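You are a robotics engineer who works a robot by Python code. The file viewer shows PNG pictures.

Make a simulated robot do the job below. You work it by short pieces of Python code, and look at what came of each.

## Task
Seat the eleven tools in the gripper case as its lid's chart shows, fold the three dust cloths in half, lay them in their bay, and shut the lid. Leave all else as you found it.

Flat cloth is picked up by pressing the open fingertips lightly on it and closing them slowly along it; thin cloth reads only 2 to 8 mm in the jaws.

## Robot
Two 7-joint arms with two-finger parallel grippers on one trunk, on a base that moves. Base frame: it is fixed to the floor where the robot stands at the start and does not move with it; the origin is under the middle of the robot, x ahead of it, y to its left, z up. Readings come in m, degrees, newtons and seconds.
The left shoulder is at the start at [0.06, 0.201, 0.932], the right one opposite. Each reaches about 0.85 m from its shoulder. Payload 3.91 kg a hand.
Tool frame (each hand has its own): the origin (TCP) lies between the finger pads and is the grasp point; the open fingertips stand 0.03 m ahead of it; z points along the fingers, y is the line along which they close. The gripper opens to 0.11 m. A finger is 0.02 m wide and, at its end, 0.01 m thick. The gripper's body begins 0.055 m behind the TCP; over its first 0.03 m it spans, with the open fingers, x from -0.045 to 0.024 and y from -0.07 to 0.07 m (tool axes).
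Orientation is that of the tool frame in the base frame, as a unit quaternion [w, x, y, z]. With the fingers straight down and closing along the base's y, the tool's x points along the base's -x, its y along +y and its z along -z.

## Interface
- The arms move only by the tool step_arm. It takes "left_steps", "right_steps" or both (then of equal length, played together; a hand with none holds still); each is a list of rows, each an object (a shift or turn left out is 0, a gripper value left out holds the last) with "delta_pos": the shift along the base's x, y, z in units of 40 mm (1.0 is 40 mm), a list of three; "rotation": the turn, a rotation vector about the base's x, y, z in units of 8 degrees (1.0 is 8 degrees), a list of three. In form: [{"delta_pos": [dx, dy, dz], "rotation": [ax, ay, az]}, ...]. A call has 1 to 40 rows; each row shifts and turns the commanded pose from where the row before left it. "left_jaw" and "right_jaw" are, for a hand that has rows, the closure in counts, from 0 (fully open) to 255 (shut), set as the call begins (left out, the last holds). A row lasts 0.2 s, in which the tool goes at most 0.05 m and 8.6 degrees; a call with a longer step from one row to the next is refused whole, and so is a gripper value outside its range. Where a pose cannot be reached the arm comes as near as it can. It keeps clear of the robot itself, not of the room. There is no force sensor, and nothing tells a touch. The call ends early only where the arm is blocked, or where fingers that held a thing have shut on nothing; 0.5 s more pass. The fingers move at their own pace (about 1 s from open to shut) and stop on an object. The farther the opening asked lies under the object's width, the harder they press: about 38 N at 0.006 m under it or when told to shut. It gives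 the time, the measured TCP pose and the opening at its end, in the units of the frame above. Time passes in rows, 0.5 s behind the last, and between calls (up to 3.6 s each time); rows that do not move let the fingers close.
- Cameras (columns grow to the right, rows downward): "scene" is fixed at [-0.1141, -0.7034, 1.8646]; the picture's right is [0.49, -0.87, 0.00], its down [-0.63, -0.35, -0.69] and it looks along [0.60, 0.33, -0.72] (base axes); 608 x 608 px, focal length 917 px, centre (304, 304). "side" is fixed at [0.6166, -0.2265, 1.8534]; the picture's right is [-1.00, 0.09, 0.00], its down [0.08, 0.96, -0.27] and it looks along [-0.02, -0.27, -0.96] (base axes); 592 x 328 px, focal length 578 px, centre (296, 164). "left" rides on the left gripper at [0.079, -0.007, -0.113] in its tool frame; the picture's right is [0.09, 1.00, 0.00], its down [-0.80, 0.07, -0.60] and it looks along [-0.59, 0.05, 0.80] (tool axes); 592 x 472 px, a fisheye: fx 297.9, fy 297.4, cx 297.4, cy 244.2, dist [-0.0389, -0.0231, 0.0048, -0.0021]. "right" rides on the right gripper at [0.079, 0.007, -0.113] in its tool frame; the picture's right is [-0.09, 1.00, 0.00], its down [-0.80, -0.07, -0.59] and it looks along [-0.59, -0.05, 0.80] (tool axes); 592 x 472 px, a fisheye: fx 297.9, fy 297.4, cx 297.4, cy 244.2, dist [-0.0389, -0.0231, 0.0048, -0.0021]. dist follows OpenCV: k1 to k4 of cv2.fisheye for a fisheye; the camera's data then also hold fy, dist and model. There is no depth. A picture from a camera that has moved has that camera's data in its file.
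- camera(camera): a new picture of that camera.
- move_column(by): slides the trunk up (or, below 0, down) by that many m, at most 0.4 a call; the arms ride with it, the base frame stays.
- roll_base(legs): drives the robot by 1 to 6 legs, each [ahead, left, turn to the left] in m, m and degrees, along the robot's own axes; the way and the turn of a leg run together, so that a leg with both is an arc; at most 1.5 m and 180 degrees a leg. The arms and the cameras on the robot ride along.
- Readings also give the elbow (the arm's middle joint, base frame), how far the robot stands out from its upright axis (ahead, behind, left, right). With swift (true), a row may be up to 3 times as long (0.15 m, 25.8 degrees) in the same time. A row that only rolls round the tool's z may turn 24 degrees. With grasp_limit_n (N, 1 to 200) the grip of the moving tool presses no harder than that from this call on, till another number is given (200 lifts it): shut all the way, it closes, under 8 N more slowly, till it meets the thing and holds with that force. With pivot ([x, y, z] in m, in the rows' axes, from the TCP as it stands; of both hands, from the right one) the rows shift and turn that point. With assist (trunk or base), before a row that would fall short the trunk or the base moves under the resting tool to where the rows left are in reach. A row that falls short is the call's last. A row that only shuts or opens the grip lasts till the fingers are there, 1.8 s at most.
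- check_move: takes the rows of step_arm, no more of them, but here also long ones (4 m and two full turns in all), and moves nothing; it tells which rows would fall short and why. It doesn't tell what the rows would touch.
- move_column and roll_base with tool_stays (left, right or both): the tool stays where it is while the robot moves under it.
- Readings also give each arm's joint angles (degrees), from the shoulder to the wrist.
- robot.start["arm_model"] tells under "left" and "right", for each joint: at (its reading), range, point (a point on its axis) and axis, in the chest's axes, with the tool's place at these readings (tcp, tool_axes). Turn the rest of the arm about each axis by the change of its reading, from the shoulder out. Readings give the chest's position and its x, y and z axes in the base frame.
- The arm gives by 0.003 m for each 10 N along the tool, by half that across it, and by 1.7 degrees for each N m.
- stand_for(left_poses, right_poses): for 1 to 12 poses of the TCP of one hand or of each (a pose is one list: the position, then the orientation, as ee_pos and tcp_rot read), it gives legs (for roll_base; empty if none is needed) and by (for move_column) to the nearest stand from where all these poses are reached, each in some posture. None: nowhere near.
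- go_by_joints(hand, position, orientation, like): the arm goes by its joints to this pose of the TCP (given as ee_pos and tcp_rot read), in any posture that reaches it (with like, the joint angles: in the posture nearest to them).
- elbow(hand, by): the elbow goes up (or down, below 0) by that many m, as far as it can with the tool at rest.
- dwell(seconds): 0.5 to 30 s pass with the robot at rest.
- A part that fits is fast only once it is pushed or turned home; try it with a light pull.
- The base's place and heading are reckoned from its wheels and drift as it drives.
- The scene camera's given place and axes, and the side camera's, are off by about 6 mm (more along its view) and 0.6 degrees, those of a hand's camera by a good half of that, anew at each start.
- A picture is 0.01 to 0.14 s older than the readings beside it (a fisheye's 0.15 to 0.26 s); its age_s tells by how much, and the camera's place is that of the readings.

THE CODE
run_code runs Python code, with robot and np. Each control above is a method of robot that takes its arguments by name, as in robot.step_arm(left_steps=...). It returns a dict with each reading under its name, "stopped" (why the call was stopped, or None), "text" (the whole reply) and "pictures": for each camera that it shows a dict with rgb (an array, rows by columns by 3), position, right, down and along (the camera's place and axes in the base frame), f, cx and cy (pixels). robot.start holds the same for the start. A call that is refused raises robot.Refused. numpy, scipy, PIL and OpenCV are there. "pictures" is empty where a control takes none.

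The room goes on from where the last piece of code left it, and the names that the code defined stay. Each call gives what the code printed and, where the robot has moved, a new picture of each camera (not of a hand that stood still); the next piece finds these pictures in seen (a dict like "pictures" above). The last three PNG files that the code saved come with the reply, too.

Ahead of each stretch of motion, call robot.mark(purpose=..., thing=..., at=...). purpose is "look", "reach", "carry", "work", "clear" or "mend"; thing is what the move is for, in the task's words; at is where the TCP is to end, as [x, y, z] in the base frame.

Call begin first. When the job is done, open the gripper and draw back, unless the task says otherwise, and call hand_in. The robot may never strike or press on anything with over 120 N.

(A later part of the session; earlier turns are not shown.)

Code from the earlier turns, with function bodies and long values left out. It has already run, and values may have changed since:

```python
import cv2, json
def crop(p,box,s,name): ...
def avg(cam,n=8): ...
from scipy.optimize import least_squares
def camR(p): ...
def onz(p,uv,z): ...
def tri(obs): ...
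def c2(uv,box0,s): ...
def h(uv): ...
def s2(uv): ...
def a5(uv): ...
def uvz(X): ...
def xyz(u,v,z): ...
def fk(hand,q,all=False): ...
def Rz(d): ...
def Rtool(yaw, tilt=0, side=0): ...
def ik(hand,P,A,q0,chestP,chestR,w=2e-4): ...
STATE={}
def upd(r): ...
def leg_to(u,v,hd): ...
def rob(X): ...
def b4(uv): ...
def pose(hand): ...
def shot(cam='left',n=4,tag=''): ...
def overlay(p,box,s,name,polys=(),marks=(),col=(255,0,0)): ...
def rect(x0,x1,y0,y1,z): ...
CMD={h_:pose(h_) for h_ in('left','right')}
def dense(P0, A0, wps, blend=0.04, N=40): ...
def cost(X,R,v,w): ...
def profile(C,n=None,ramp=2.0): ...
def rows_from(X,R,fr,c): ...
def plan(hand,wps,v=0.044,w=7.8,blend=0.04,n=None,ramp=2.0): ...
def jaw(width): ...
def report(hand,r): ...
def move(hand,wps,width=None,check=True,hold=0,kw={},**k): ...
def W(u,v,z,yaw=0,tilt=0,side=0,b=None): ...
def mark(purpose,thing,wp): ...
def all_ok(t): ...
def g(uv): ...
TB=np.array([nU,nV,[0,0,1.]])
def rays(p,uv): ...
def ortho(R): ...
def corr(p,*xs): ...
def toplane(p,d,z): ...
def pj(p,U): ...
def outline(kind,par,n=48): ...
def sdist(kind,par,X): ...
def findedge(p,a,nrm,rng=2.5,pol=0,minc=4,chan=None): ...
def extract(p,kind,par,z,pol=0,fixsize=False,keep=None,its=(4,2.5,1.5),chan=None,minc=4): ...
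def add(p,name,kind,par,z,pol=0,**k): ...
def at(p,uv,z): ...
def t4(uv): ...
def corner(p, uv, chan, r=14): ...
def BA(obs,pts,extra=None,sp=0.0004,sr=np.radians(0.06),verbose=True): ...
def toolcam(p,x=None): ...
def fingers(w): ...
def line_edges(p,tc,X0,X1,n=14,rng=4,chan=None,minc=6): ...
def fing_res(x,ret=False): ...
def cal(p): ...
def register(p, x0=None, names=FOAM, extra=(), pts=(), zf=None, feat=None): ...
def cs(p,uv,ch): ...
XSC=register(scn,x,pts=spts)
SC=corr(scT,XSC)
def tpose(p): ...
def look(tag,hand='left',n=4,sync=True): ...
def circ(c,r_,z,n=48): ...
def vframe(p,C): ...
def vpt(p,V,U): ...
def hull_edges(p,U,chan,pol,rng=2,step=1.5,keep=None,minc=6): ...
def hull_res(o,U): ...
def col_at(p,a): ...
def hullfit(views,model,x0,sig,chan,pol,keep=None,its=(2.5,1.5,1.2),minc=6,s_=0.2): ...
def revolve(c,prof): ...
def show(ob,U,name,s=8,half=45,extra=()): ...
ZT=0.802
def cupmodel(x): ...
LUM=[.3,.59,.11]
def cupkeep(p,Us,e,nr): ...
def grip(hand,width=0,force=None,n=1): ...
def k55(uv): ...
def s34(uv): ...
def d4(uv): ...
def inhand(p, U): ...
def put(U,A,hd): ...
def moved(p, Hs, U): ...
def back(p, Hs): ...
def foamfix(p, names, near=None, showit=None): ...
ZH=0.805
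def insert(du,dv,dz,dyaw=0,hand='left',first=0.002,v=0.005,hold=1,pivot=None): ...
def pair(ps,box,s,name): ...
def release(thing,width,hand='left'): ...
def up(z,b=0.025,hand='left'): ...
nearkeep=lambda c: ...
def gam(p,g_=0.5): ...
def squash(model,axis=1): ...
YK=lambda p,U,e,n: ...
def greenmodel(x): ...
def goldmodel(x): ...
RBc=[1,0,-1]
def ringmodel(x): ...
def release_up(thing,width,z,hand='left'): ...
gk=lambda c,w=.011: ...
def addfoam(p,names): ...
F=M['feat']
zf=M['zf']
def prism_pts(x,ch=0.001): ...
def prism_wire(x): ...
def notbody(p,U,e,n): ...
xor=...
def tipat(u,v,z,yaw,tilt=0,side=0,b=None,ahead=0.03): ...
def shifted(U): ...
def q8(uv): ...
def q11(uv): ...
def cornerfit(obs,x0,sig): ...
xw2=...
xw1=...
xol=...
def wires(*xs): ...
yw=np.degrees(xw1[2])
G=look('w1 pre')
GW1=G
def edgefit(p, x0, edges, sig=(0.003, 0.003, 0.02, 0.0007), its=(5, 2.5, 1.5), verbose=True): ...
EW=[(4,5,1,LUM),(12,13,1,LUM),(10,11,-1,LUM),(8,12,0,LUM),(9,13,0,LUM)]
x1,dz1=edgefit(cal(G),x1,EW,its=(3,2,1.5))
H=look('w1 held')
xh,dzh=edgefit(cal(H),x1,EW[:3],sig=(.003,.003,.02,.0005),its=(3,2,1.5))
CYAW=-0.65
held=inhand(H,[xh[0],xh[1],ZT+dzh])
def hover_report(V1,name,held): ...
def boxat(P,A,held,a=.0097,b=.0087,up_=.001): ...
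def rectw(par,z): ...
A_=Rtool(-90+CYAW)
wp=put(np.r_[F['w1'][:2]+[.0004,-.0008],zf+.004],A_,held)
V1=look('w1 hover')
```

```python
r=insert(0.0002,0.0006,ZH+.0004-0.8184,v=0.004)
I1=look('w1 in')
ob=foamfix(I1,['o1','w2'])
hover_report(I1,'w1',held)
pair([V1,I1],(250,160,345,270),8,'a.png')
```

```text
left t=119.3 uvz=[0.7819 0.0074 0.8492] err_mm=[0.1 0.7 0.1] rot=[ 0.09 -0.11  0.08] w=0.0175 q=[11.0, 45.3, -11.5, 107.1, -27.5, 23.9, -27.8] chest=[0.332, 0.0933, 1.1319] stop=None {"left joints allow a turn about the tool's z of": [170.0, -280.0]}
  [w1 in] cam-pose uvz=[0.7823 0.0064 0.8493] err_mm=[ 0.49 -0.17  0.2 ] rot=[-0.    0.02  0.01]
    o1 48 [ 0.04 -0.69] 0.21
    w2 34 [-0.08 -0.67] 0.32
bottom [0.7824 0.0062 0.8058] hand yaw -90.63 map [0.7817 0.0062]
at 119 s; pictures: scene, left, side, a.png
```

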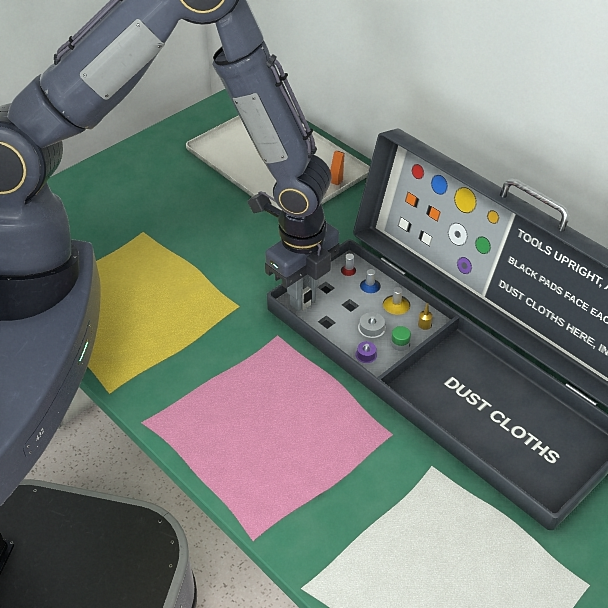

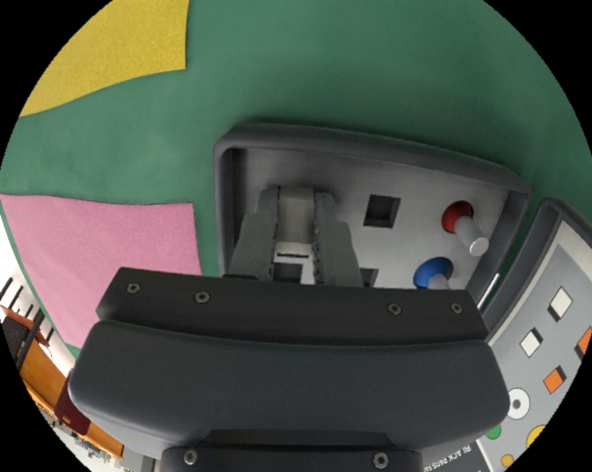

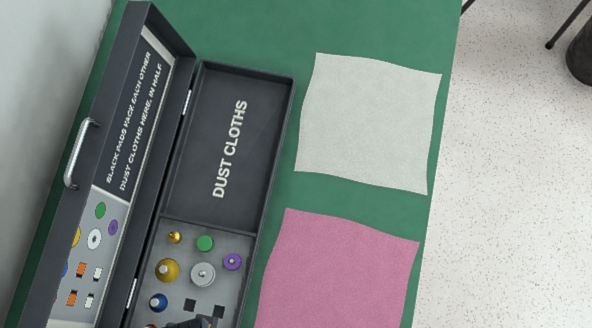

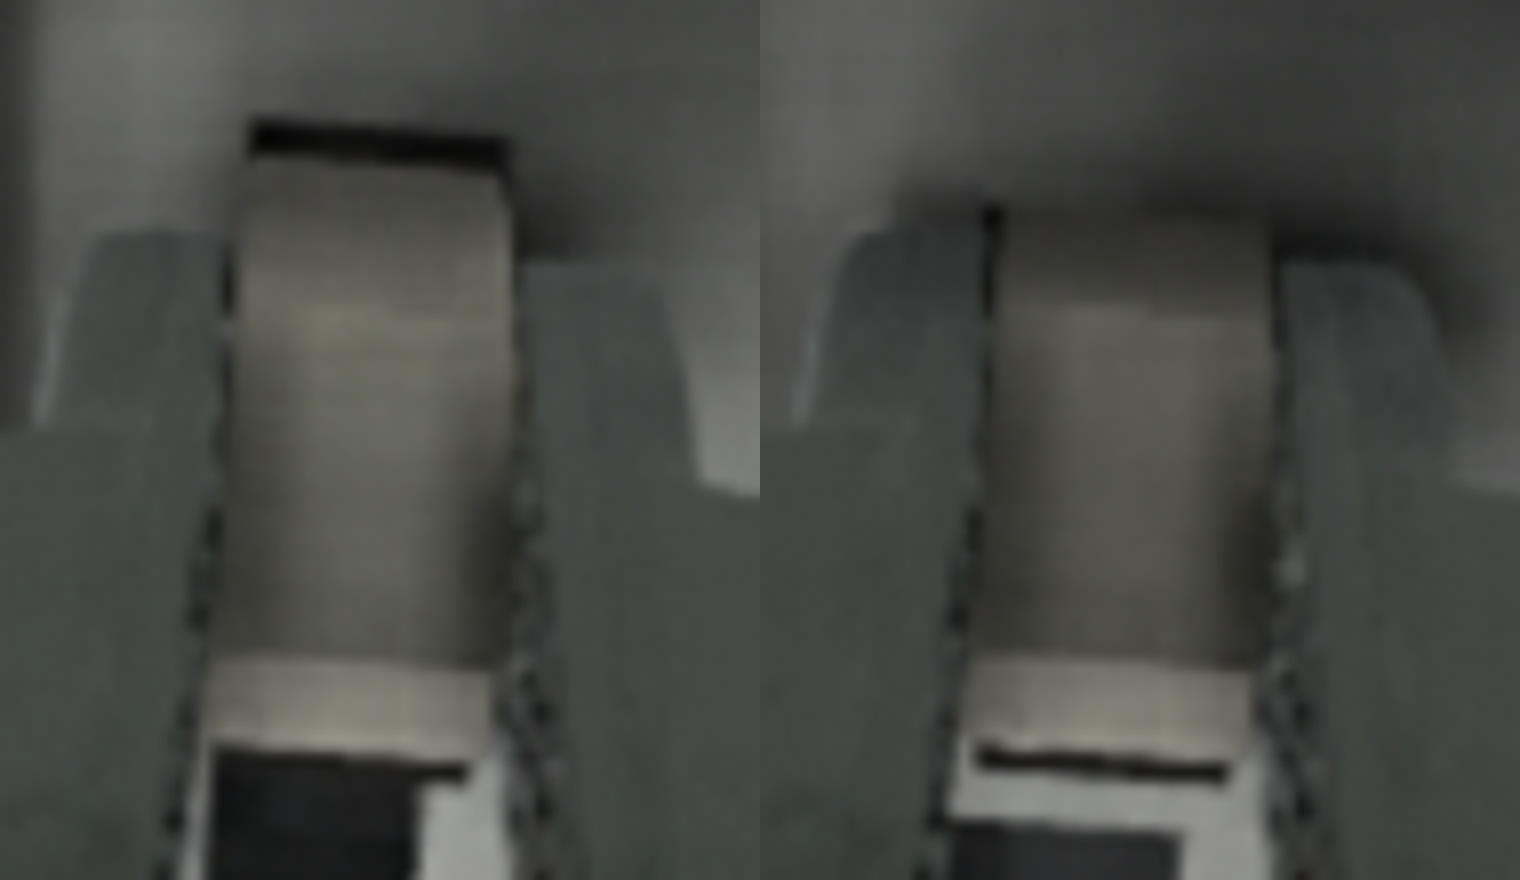

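```python
release_up('white padded finger',0.030,0.895); U1=look('w1 released')
yw=np.degrees(xw2[2]); wp=W(xw2[0],xw2[1],0.847,yw); mark('reach','second white padded finger',wp)
r=move('left',[W(.86,.15,.912,-40,b=.06),W(xw2[0],xw2[1],.905,yw,b=.018),wp],width=0.034,hold=2); G=look('w2 pre'); GW2=G
x1,dz1=edgefit(cal(G),xw2,EW,its=(4,2,1.5))
overlay(cal(G),(235,150,355,280),8,'a.png',[w+[0,0,dz1] for w in wires(x1)])
crop(U1,(200,110,500,290),4,'b.png')
```

```text
left t=120.8 uvz=[0.7816 0.007  0.8943] err_mm=[-0.8  0.6 -0.7] rot=[ 0.18 -0.06  0.06] w=0.0306 q=[9.8, 38.2, -10.1, 108.5, -26.4, 30.2, -28.9] chest=[0.332, 0.0934, 1.1319] stop=None {"left joints allow a turn about the tool's z of": [170.0, -280.0]}
  [w1 released] cam-pose uvz=[0.7819 0.0062 0.8944] err_mm=[-0.37 -0.24 -0.62] rot=[ 0.04  0.01 -0.02]
left t=125.7 uvz=[1.0652 0.3449 0.8474] err_mm=[0.6 1.4 0.4] rot=[ 0.35  0.22 -0.09] w=0.0336 q=[57.0, 56.7, -21.7, 50.2, 11.7, 56.8, -0.6] chest=[0.3329, 0.0941, 1.1319] stop=None {"left joints allow a turn about the tool's z of": [190.0, -190.0]}
  [w2 pre] cam-pose uvz=[1.0649 0.3448 0.8473] err_mm=[0.31 1.3  0.29] rot=[ 0.32  0.35 -0.15]
  edgefit [1.0636 0.3438] yaw 14.55 dz 2.21 [(4, 5, 14, 0.07), (10, 11, 14, -0.13), (8, 12, 14, 0.35), (9, 13, 14, -0.45)]
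at 126 s; pictures: scene, left, side, a.png, b.png
```

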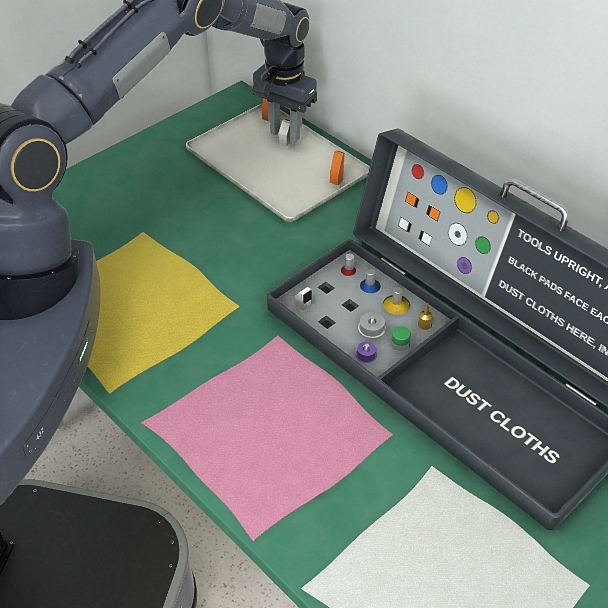

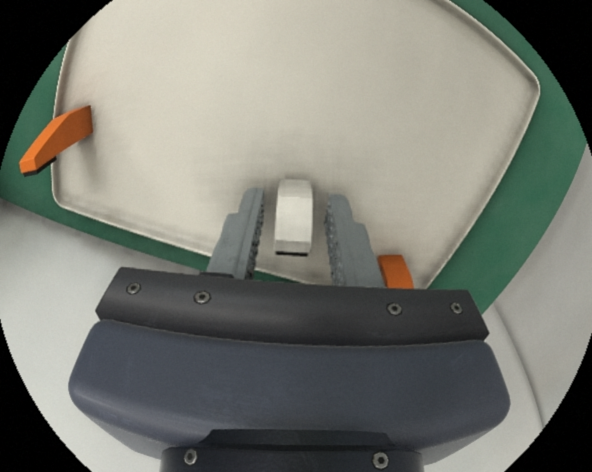

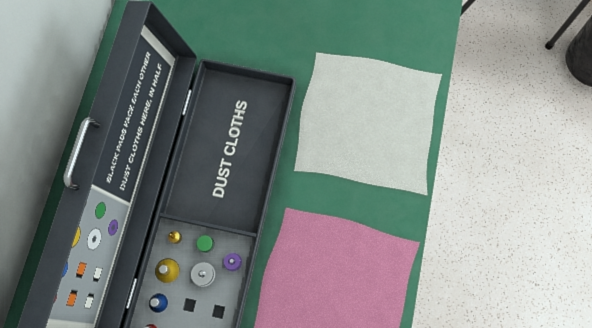

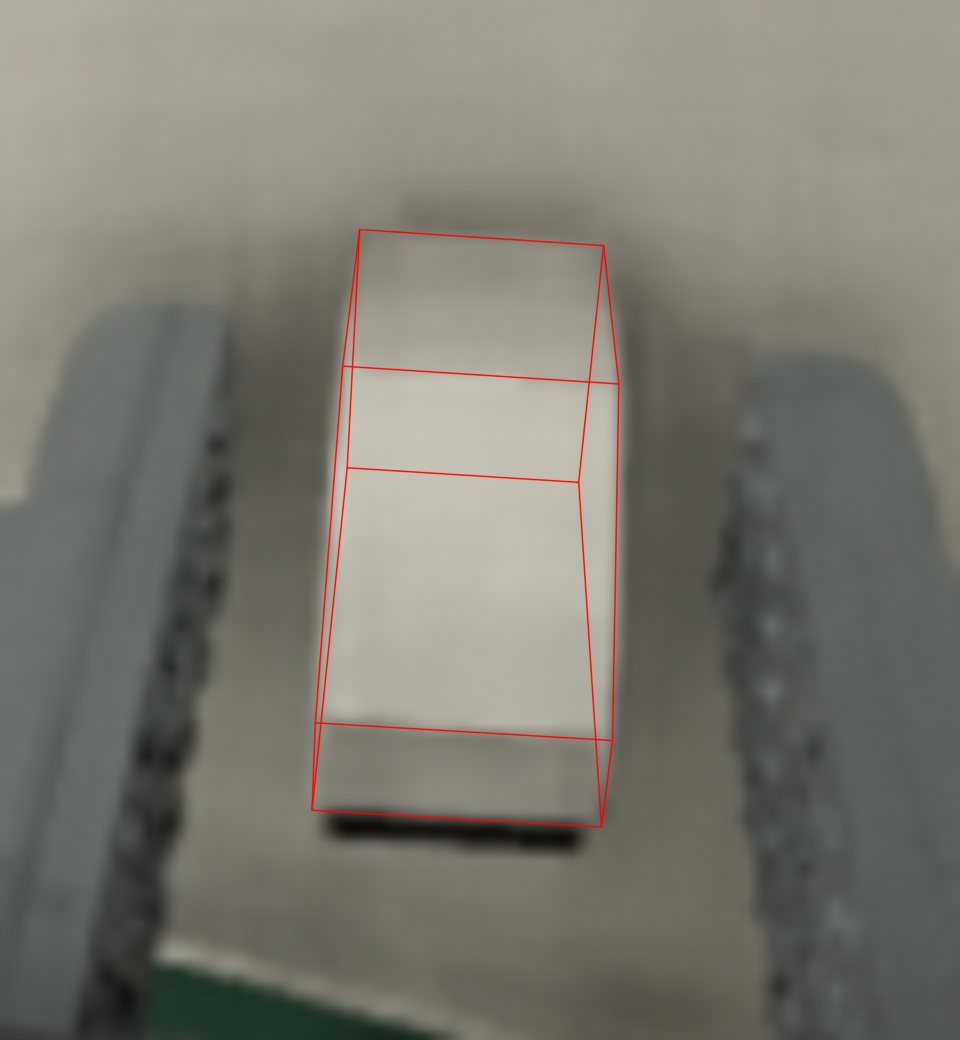

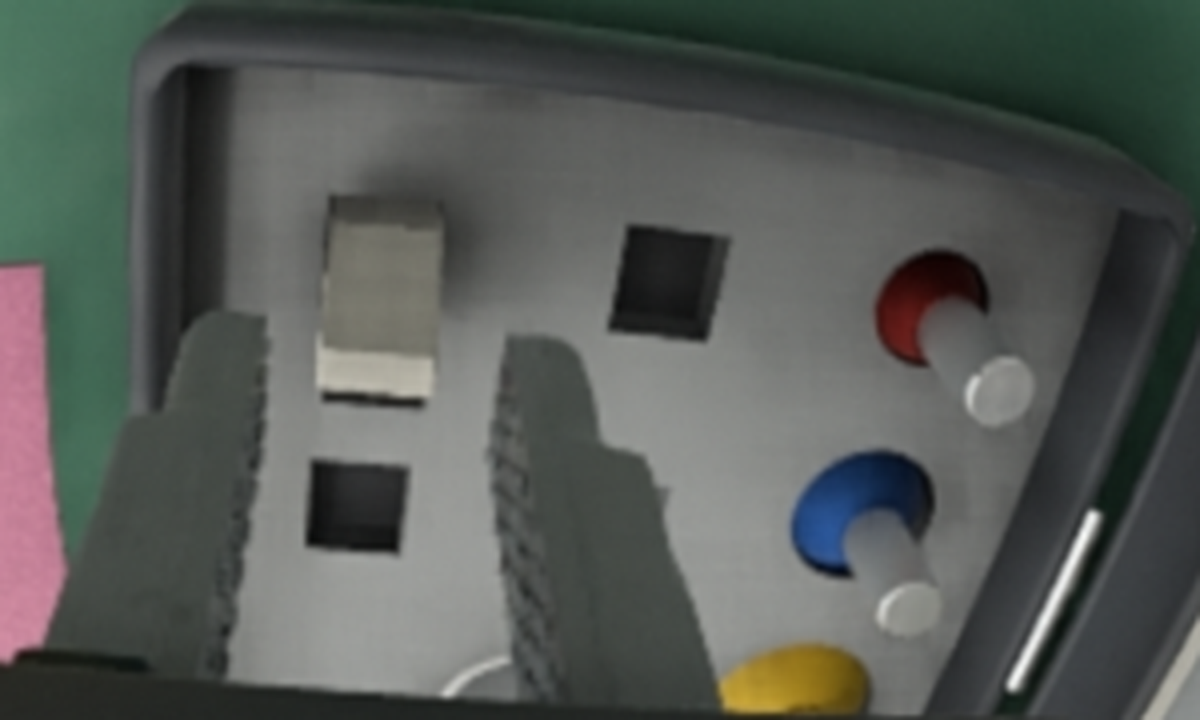

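```python
r=grip('left',0,12); H=look('w2 held')
sft,ob=hullfit([cal(H)],shifted(prism_pts(xor)),[0,0,.001],[.002,.002,.002],RBc,-1,its=(4,3,2,1.5),minc=15)
q=cal(H); q['position']=q['position']-np.array([0,0,sft[2]])
xw=x1.copy(); xw[6]=.0448; xw[0]+=.0008
xh,_=edgefit(q,xw,[EW[0],(12,13,-1,LUM),EW[2]],sig=(.003,.003,.02,.00001),its=(3,2,1.5))
held=inhand(H,[xh[0],xh[1],ZT+sft[2]]); print(held); held[1]=0.0001
assert 0.016<STATE['left_gripper_width']<0.019
A_=Rtool(90+CYAW); wp=put(np.r_[F['w2'][:2]+[0,.001],zf+.004],A_,held); mark('carry','second white padded finger',put(np.r_[F['w2'][:2],ZH],A_,held))
r=move('left',[up(.925,.015),W(.84,.14,.92,55,b=.07),(np.r_[wp[0][:2],.912],A_,.015),wp],hold=3)
V1=look('w2 hover')
ob=foamfix(V1,['w2','o2','o1'])
Bm=hover_report(V1,'w2',held)
overlay(cal(V1),(235,145,355,275),9,'a.png',[rectw(F['w2'],zf),boxat(*tpose(V1),held)])
```

```text
left t=127.6 uvz=[1.0646 0.3447 0.8471] err_mm=[-0.3 -0.1 -0.2] rot=[ 0.05 -0.02  0.06] w=0.0175 q=[56.9, 56.6, -21.7, 50.5, 11.7, 56.6, -0.6] chest=[0.333, 0.094, 1.1319] stop=None {"left joints allow a turn about the tool's z of": [190.0, -190.0]}
  [w2 held] cam-pose uvz=[1.0642 0.3447 0.8469] err_mm=[-0.66 -0.1  -0.37] rot=[ 0.05 -0.01  0.01]
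  fit [-0.0002  0.0014  0.001 ] sd mm [0.2 0.4 0.4] [('w2 held', 144, 0.27)]
  edgefit [1.0639 0.3436] yaw 14.42 dz -0.0 [(4, 5, 14, 0.94), (12, 13, 14, -0.65), (10, 11, 14, -0.02)]
[ 0.0004 -0.0013  0.0439]
left t=132.2 uvz=[ 0.7819 -0.046   0.8625] err_mm=[0.7 0.3 0.1] rot=[0.   0.   0.01] w=0.0175 q=[-17.2, 57.4, -44.4, 99.6, 31.6, 32.4, 109.8] chest=[0.3317, 0.0931, 1.1313] stop=None {"left joints allow a turn about the tool's z of": [350.0, -80.0]}
  [w2 hover] cam-pose uvz=[ 0.7809 -0.0468  0.8624] err_mm=[-0.32 -0.5   0.09] rot=[0.1  0.15 0.08]
    w2 24 [0.47 0.76] 0.24
    o2 48 [-0.02  0.58] 0.18
    o1 48 [0.11 0.37] 0.2
bottom [ 0.7806 -0.0471  0.8185] hand yaw 89.43 map [ 0.7811 -0.0477]
at 132 s; pictures: scene, left, side, a.png
```

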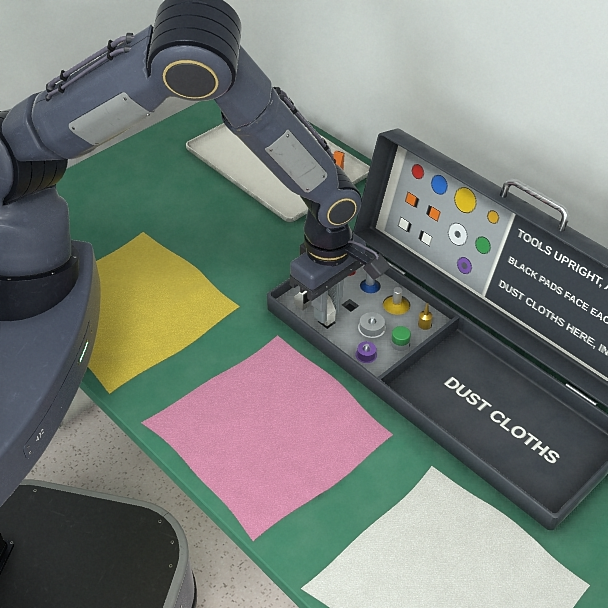

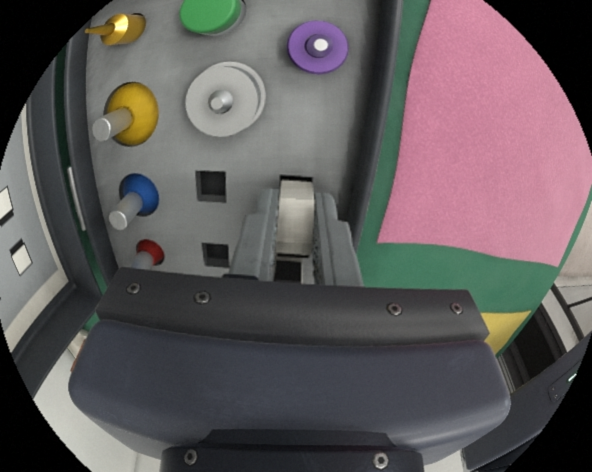

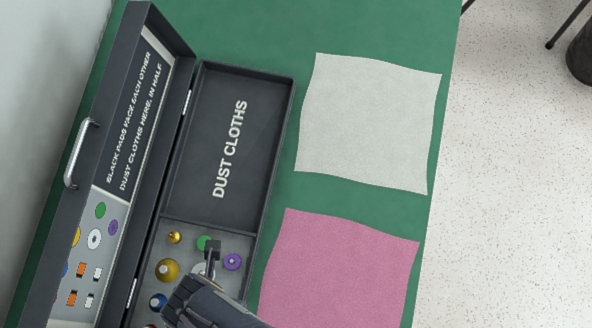

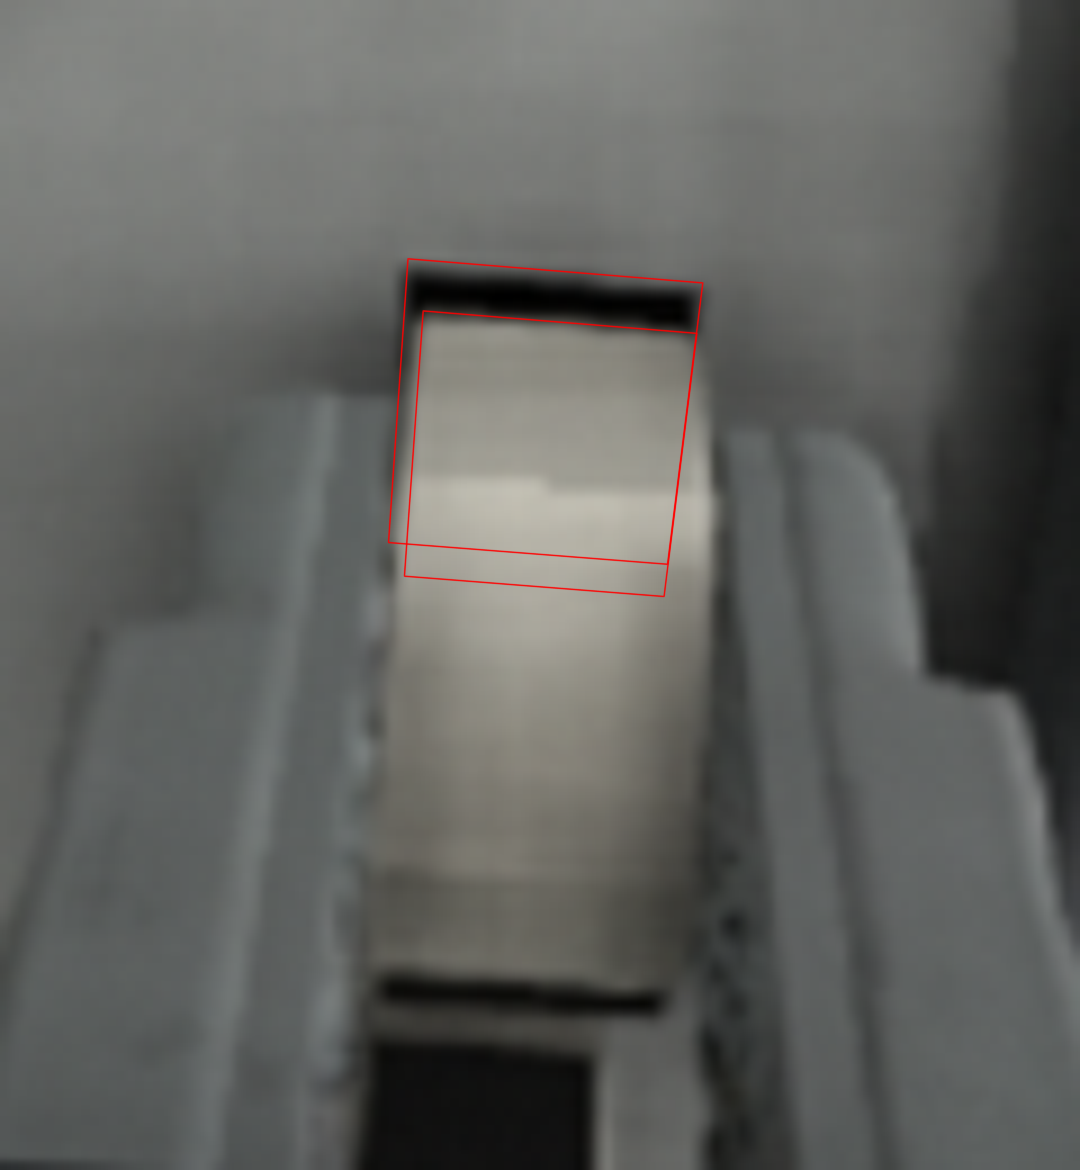

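```python
r=insert(0.0007,-0.0002,ZH+.0004-0.8185,v=0.004)
I1=look('w2 in')
ob=foamfix(I1,['o1','o2'])
hover_report(I1,'w2',held)
pair([V1,I1],(250,160,345,270),8,'a.png')
gw1=cal(GW1)
xl,ob=hullfit([gw1],prism_pts,xol+[0,-.001,0,0,0,0,0,0],[.003,.003,.1,0,0,0,0,0],RBc,-1,its=(5,3,2,1.5),minc=10); print(np.degrees(xl[2])); show(ob,prism_pts(xl),'b.png',s=8,half=55,extra=prism_wire(xl))
```

```text
left t=133.5 uvz=[ 0.7825 -0.0466  0.8554] err_mm=[1.  0.3 6.1] rot=[-0.2  -0.43 -0.06] w=0.0177 q=[-16.4, 58.4, -43.7, 99.1, 32.1, 31.5, 109.5] chest=[0.331, 0.0939, 1.1314] stop=None {"left joints allow a turn about the tool's z of": [360.0, -80.0]}
  [w2 in] cam-pose uvz=[ 0.7815 -0.0475  0.8554] err_mm=[-0.02 -0.48  6.09] rot=[-0.06 -0.25  0.  ]
    o1 41 [-1.29  0.1 ] 0.25
    o2 48 [-1.58  0.21] 0.2
bottom [ 0.7815 -0.0478  0.8115] hand yaw 89.43 map [ 0.7811 -0.0477]
  fit [1.0958 0.4229 0.3263 0.0097 0.0087 0.0245 0.0601 0.0066] sd mm [ 0.08  0.06 10.85  0.    0.    0.    0.    0.  ] [('w1 pre', 149, 0.19)]
18.69364594289076
at 134 s; pictures: scene, left, side, a.png, b.png
```

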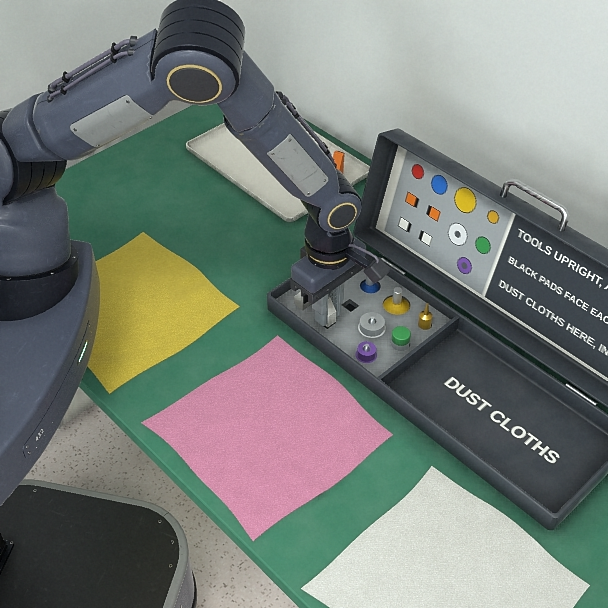

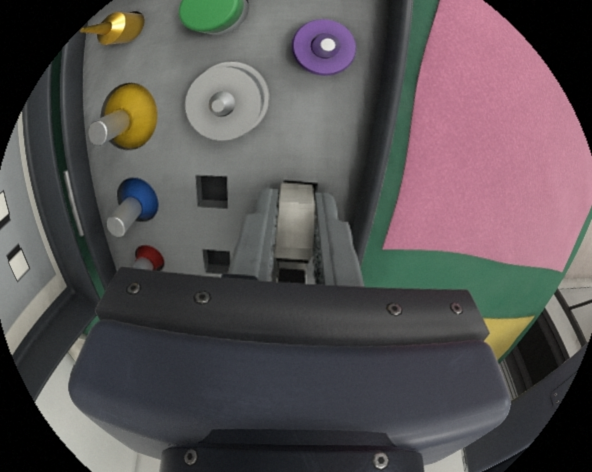

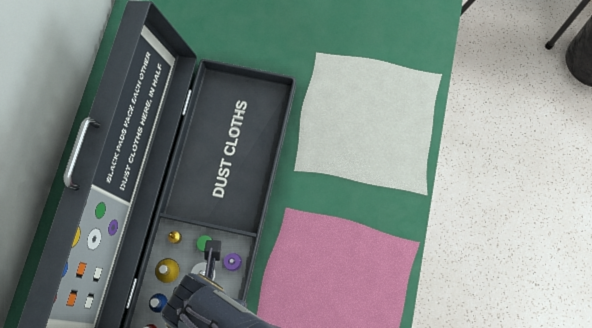

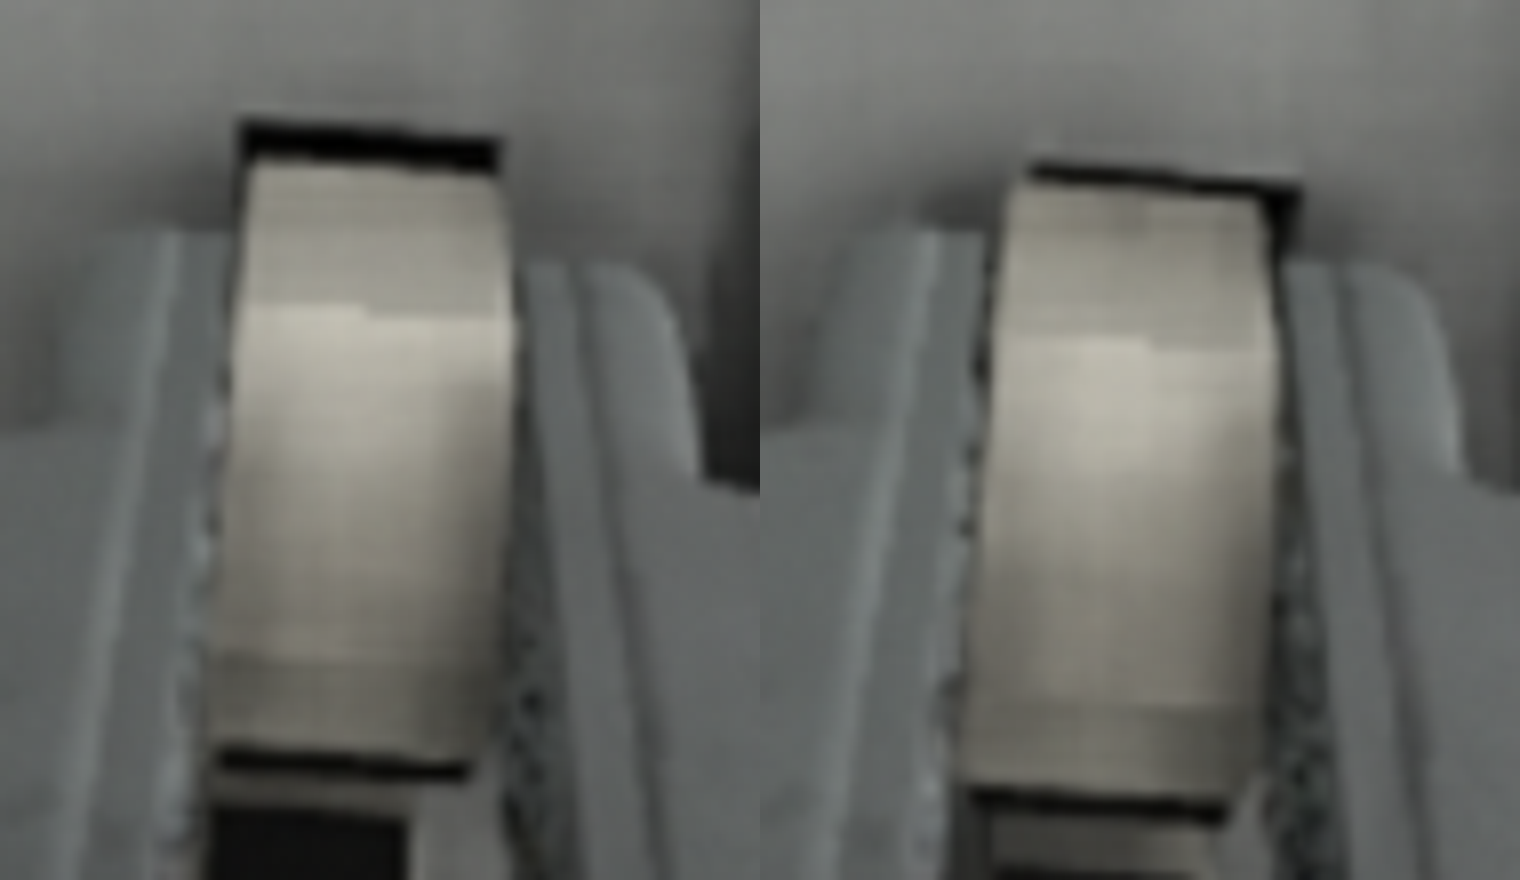

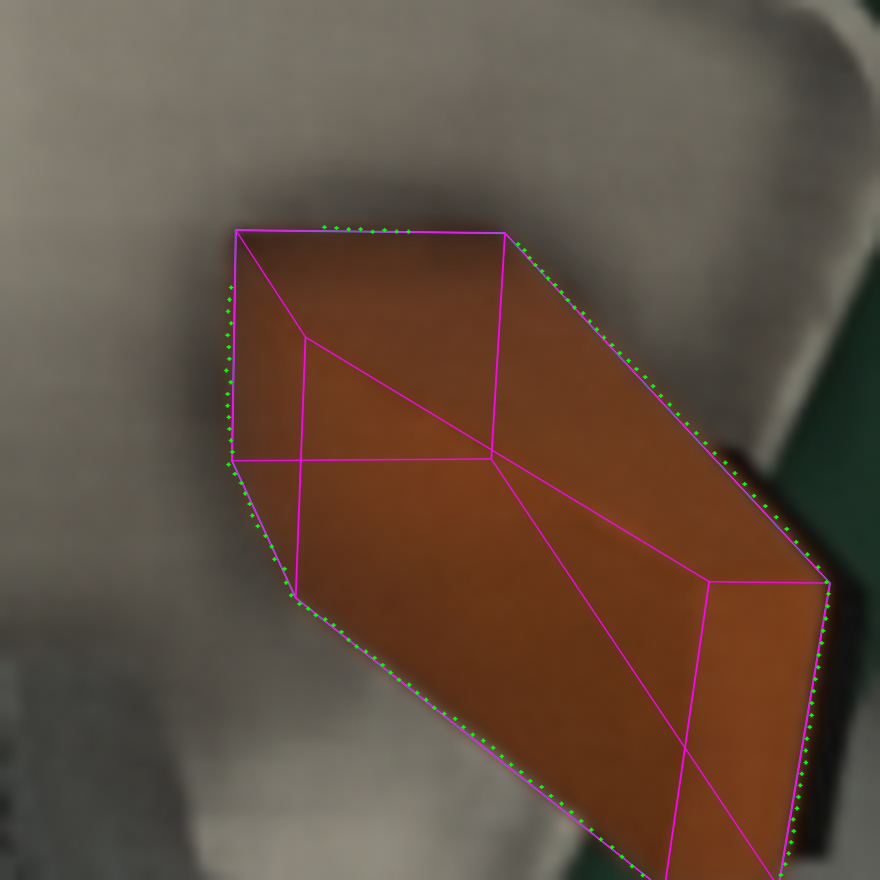

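```python
P,A=CMD['left']; robot.mark(purpose='mend',thing='second white padded finger',at=[round(float(a),4) for a in P+[0,0,.003]])
CMD['left']=(P-[0,0,.0061],A)
r=move('left',[(P+[0,0,.002],A,0),(P+xyz(-.0016,.0004,.003),A)],v=.005,ramp=1.2,hold=2)
V2=look('w2 hover2')
ob=foamfix(V2,['w2','o2','o1'])
Bm=hover_report(V2,'w2',held)
overlay(cal(V2),(235,145,355,275),9,'a.png',[rectw(F['w2'],zf),boxat(*tpose(V2),held-[0,0,.003])])
sn=corr(avg('scene',4),XSC)
for k in ['o2']: print(extract(sn,'r',F[k],zf,1,its=(2,1.2),fixsize=True)['par'],extract(SC,'r',F[k],zf,1,its=(2,1.2),fixsize=True)['par'])
def shiftimg(a,b,box):
    f=lambda p:p['rgb'][box[1]:box[3],box[0]:box[2]].mean(-1).astype(np.float32); Wm=np.eye(2,3,dtype=np.float32)
    return cv2.findTransformECC(f(a),f(b),Wm,cv2.MOTION_TRANSLATION)[1][:,2]
print('case shift px',shiftimg(SC,sn,(440,365,570,475)),shiftimg(SC,sn,(400,160,500,280)))
```

```text
left t=134.8 uvz=[ 0.7806 -0.0462  0.8589] err_mm=[0.7 0.9 0.5] rot=[-0.01  0.11 -0.07] w=0.0175 q=[-17.0, 57.8, -44.0, 99.6, 31.9, 31.9, 109.7] chest=[0.3317, 0.0931, 1.1313] stop=None {"left joints allow a turn about the tool's z of": [360.0, -80.0]}
  [w2 hover2] cam-pose uvz=[ 0.7796 -0.0469  0.8591] err_mm=[-0.29  0.15  0.64] rot=[ 0.08  0.26 -0.01]
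    w2 21 [-0.86  0.55] 0.24
    o2 48 [-1.27  0.54] 0.2
    o1 48 [-1.18  0.57] 0.2
bottom [ 0.7794 -0.0472  0.8151] hand yaw 89.42 map [ 0.7811 -0.0477]
[ 0.8327 -0.0476  0.0096  0.0106 -0.0109] [ 0.8327 -0.0476  0.0096  0.0106 -0.0109]
case shift px [0.0116 0.0115] [-0.0571  0.0602]
at 135 s; pictures: scene, left, side, a.png
```

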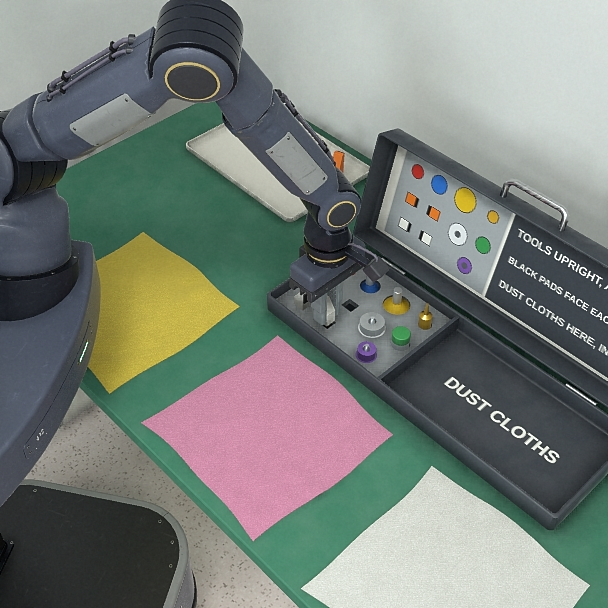

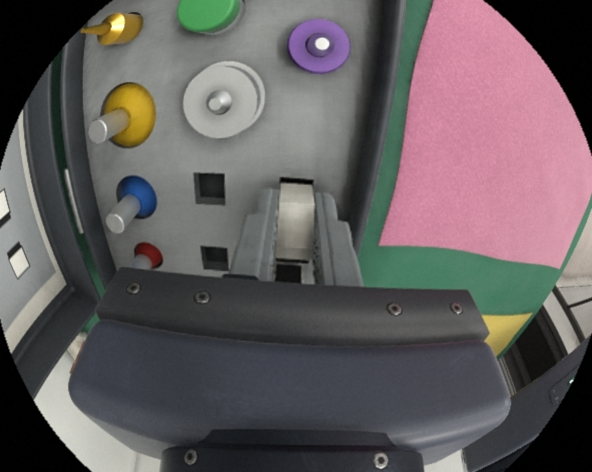

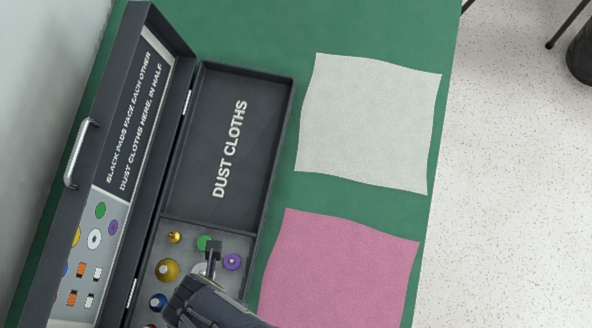

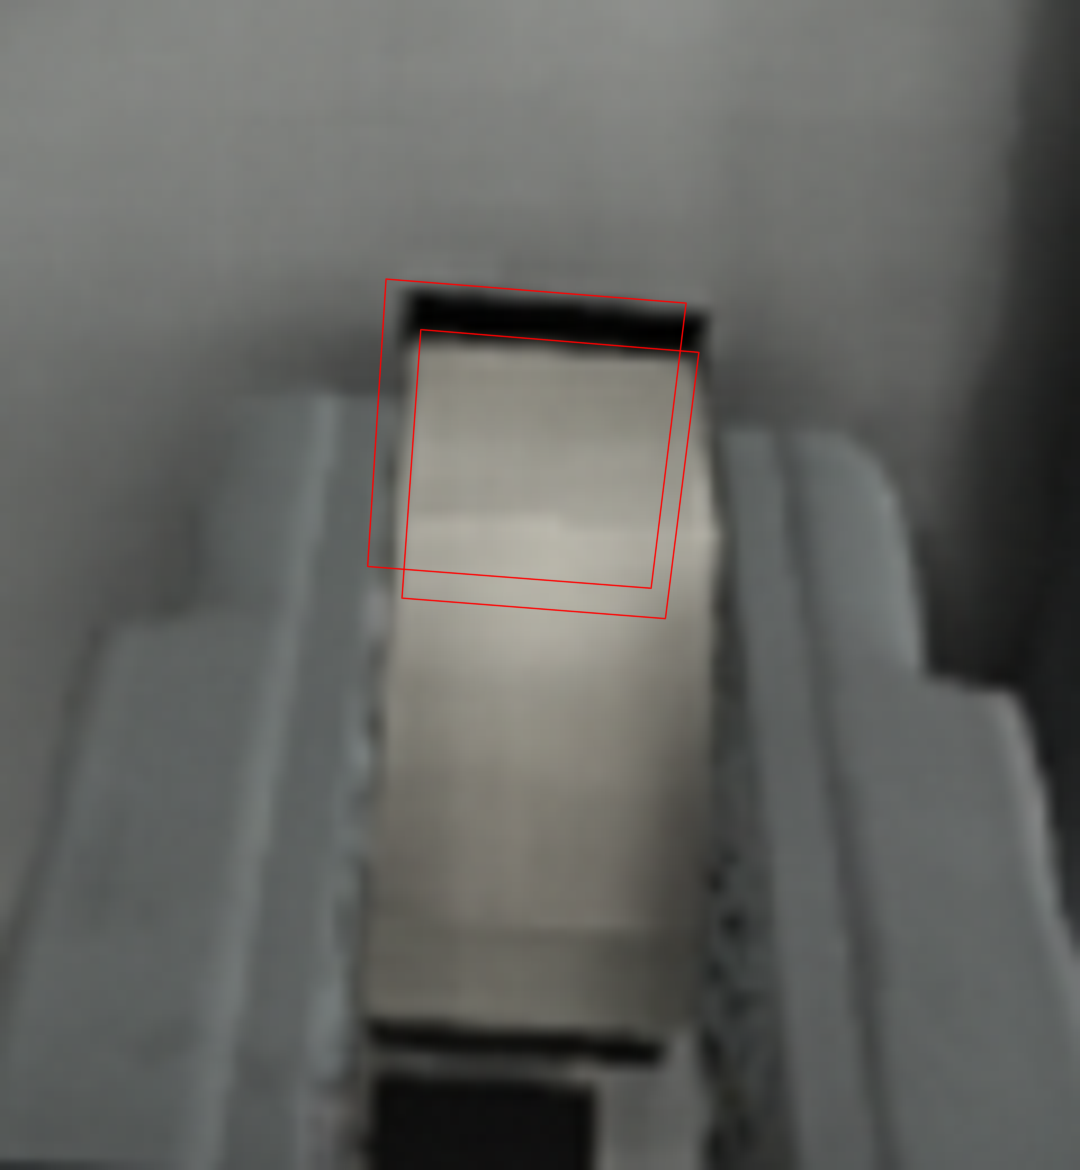

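```python
held=held-[0,0,.004]
def creep(du,dv,dz,v=0.002,dyaw=0):
    P,A=CMD['left']; return move('left',[(P+xyz(du,dv,dz),Rz(dyaw)@A)],v=v,ramp=1.5,hold=1)
robot.mark(purpose='carry',thing='second white padded finger',at=[round(float(a),4) for a in put(np.r_[F['w2'][:2],ZH],CMD['left'][1],held)[0]])
r=creep(0.0002,0,-0.0034)
V3=look('w2 hover3')
ob=foamfix(V3,['w2','o2','o1'])
Bm=hover_report(V3,'w2',held)
overlay(cal(V3),(255,160,335,220),14,'a.png',[rectw(F['w2']+np.r_[[o for k,o in ob if k=='o2'][0]['par'][:2]-F['o2'][:2],0,0,0],zf),boxat(*tpose(V3),held)])
```

```text
left t=135.9 uvz=[ 0.781  -0.0464  0.8555] err_mm=[ 1.2  0.5 -0.2] rot=[-0.17 -0.12 -0.05] w=0.0175 q=[-16.6, 58.2, -43.7, 99.4, 32.1, 31.6, 109.5] chest=[0.3317, 0.0931, 1.1313] stop=None {"left joints allow a turn about the tool's z of": [360.0, -80.0]}
  [w2 hover3] cam-pose uvz=[ 0.78   -0.0471  0.8554] err_mm=[ 0.16 -0.15 -0.23] rot=[-0.02 -0.   -0.01]
    w2 21 [-0.54  0.58] 0.15
    o2 48 [-1.28  0.51] 0.21
    o1 46 [-1.16  0.4 ] 0.22
bottom [ 0.7798 -0.0474  0.8155] hand yaw 89.41 map [ 0.7811 -0.0477]
at 136 s; pictures: scene, left, side, a.png
```

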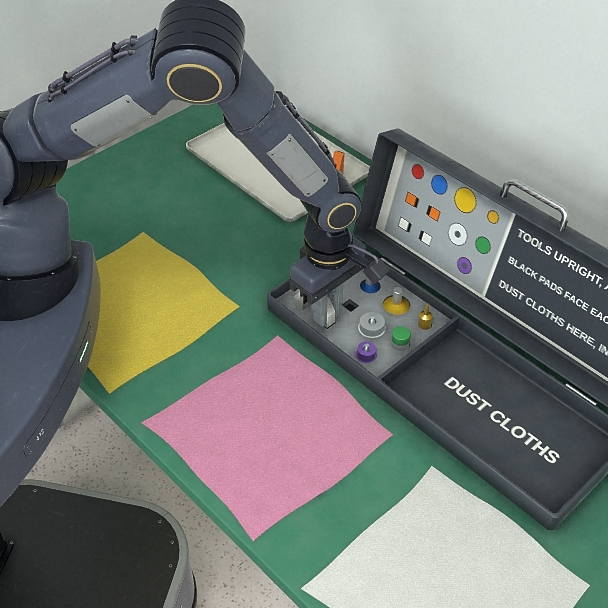

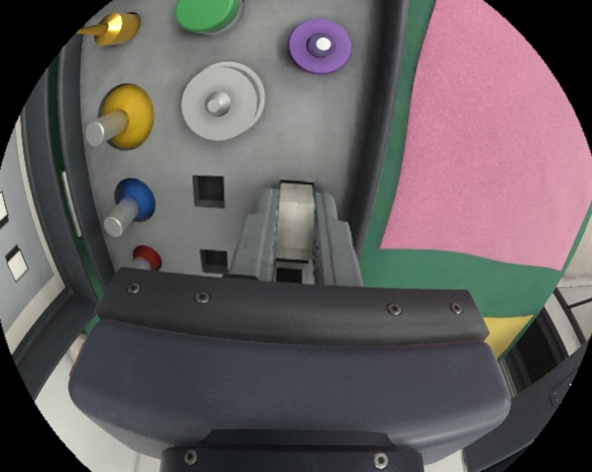

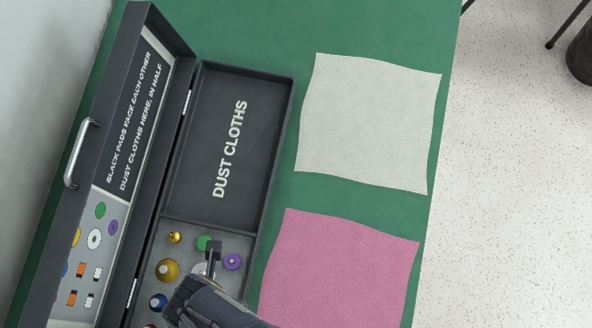

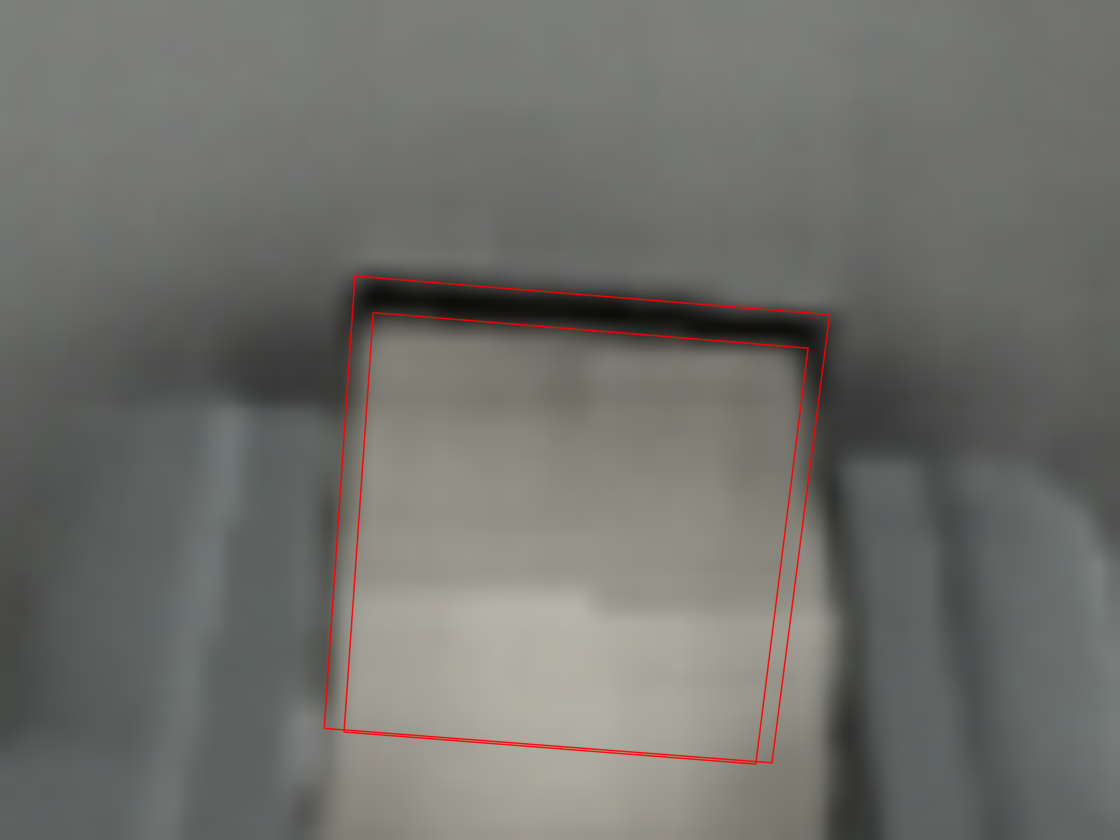

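```python
r=creep(0,0.0001,-0.009,v=0.003)
I1=look('w2 in')
ob=foamfix(I1,['o1','o2'])
hover_report(I1,'w2',held)
pair([V3,I1],(250,160,345,270),8,'a.png')
```

```text
left t=137.5 uvz=[ 0.781  -0.0465  0.8461] err_mm=[ 1.   0.5 -0.3] rot=[-0.3  -0.1  -0.05] w=0.0175 q=[-15.5, 59.2, -42.7, 99.1, 32.7, 30.4, 108.9] chest=[0.3316, 0.093, 1.1313] stop=None {"left joints allow a turn about the tool's z of": [360.0, -80.0]}
  [w2 in] cam-pose uvz=[ 0.78   -0.0471  0.8463] err_mm=[-0.   -0.16 -0.18] rot=[-0.13 -0.01 -0.02]
    o1 29 [-1.3   0.14] 0.22
    o2 48 [-1.46  0.32] 0.19
bottom [ 0.7798 -0.0475  0.8063] hand yaw 89.39 map [ 0.7811 -0.0477]
at 138 s; pictures: scene, left, side, a.png
```

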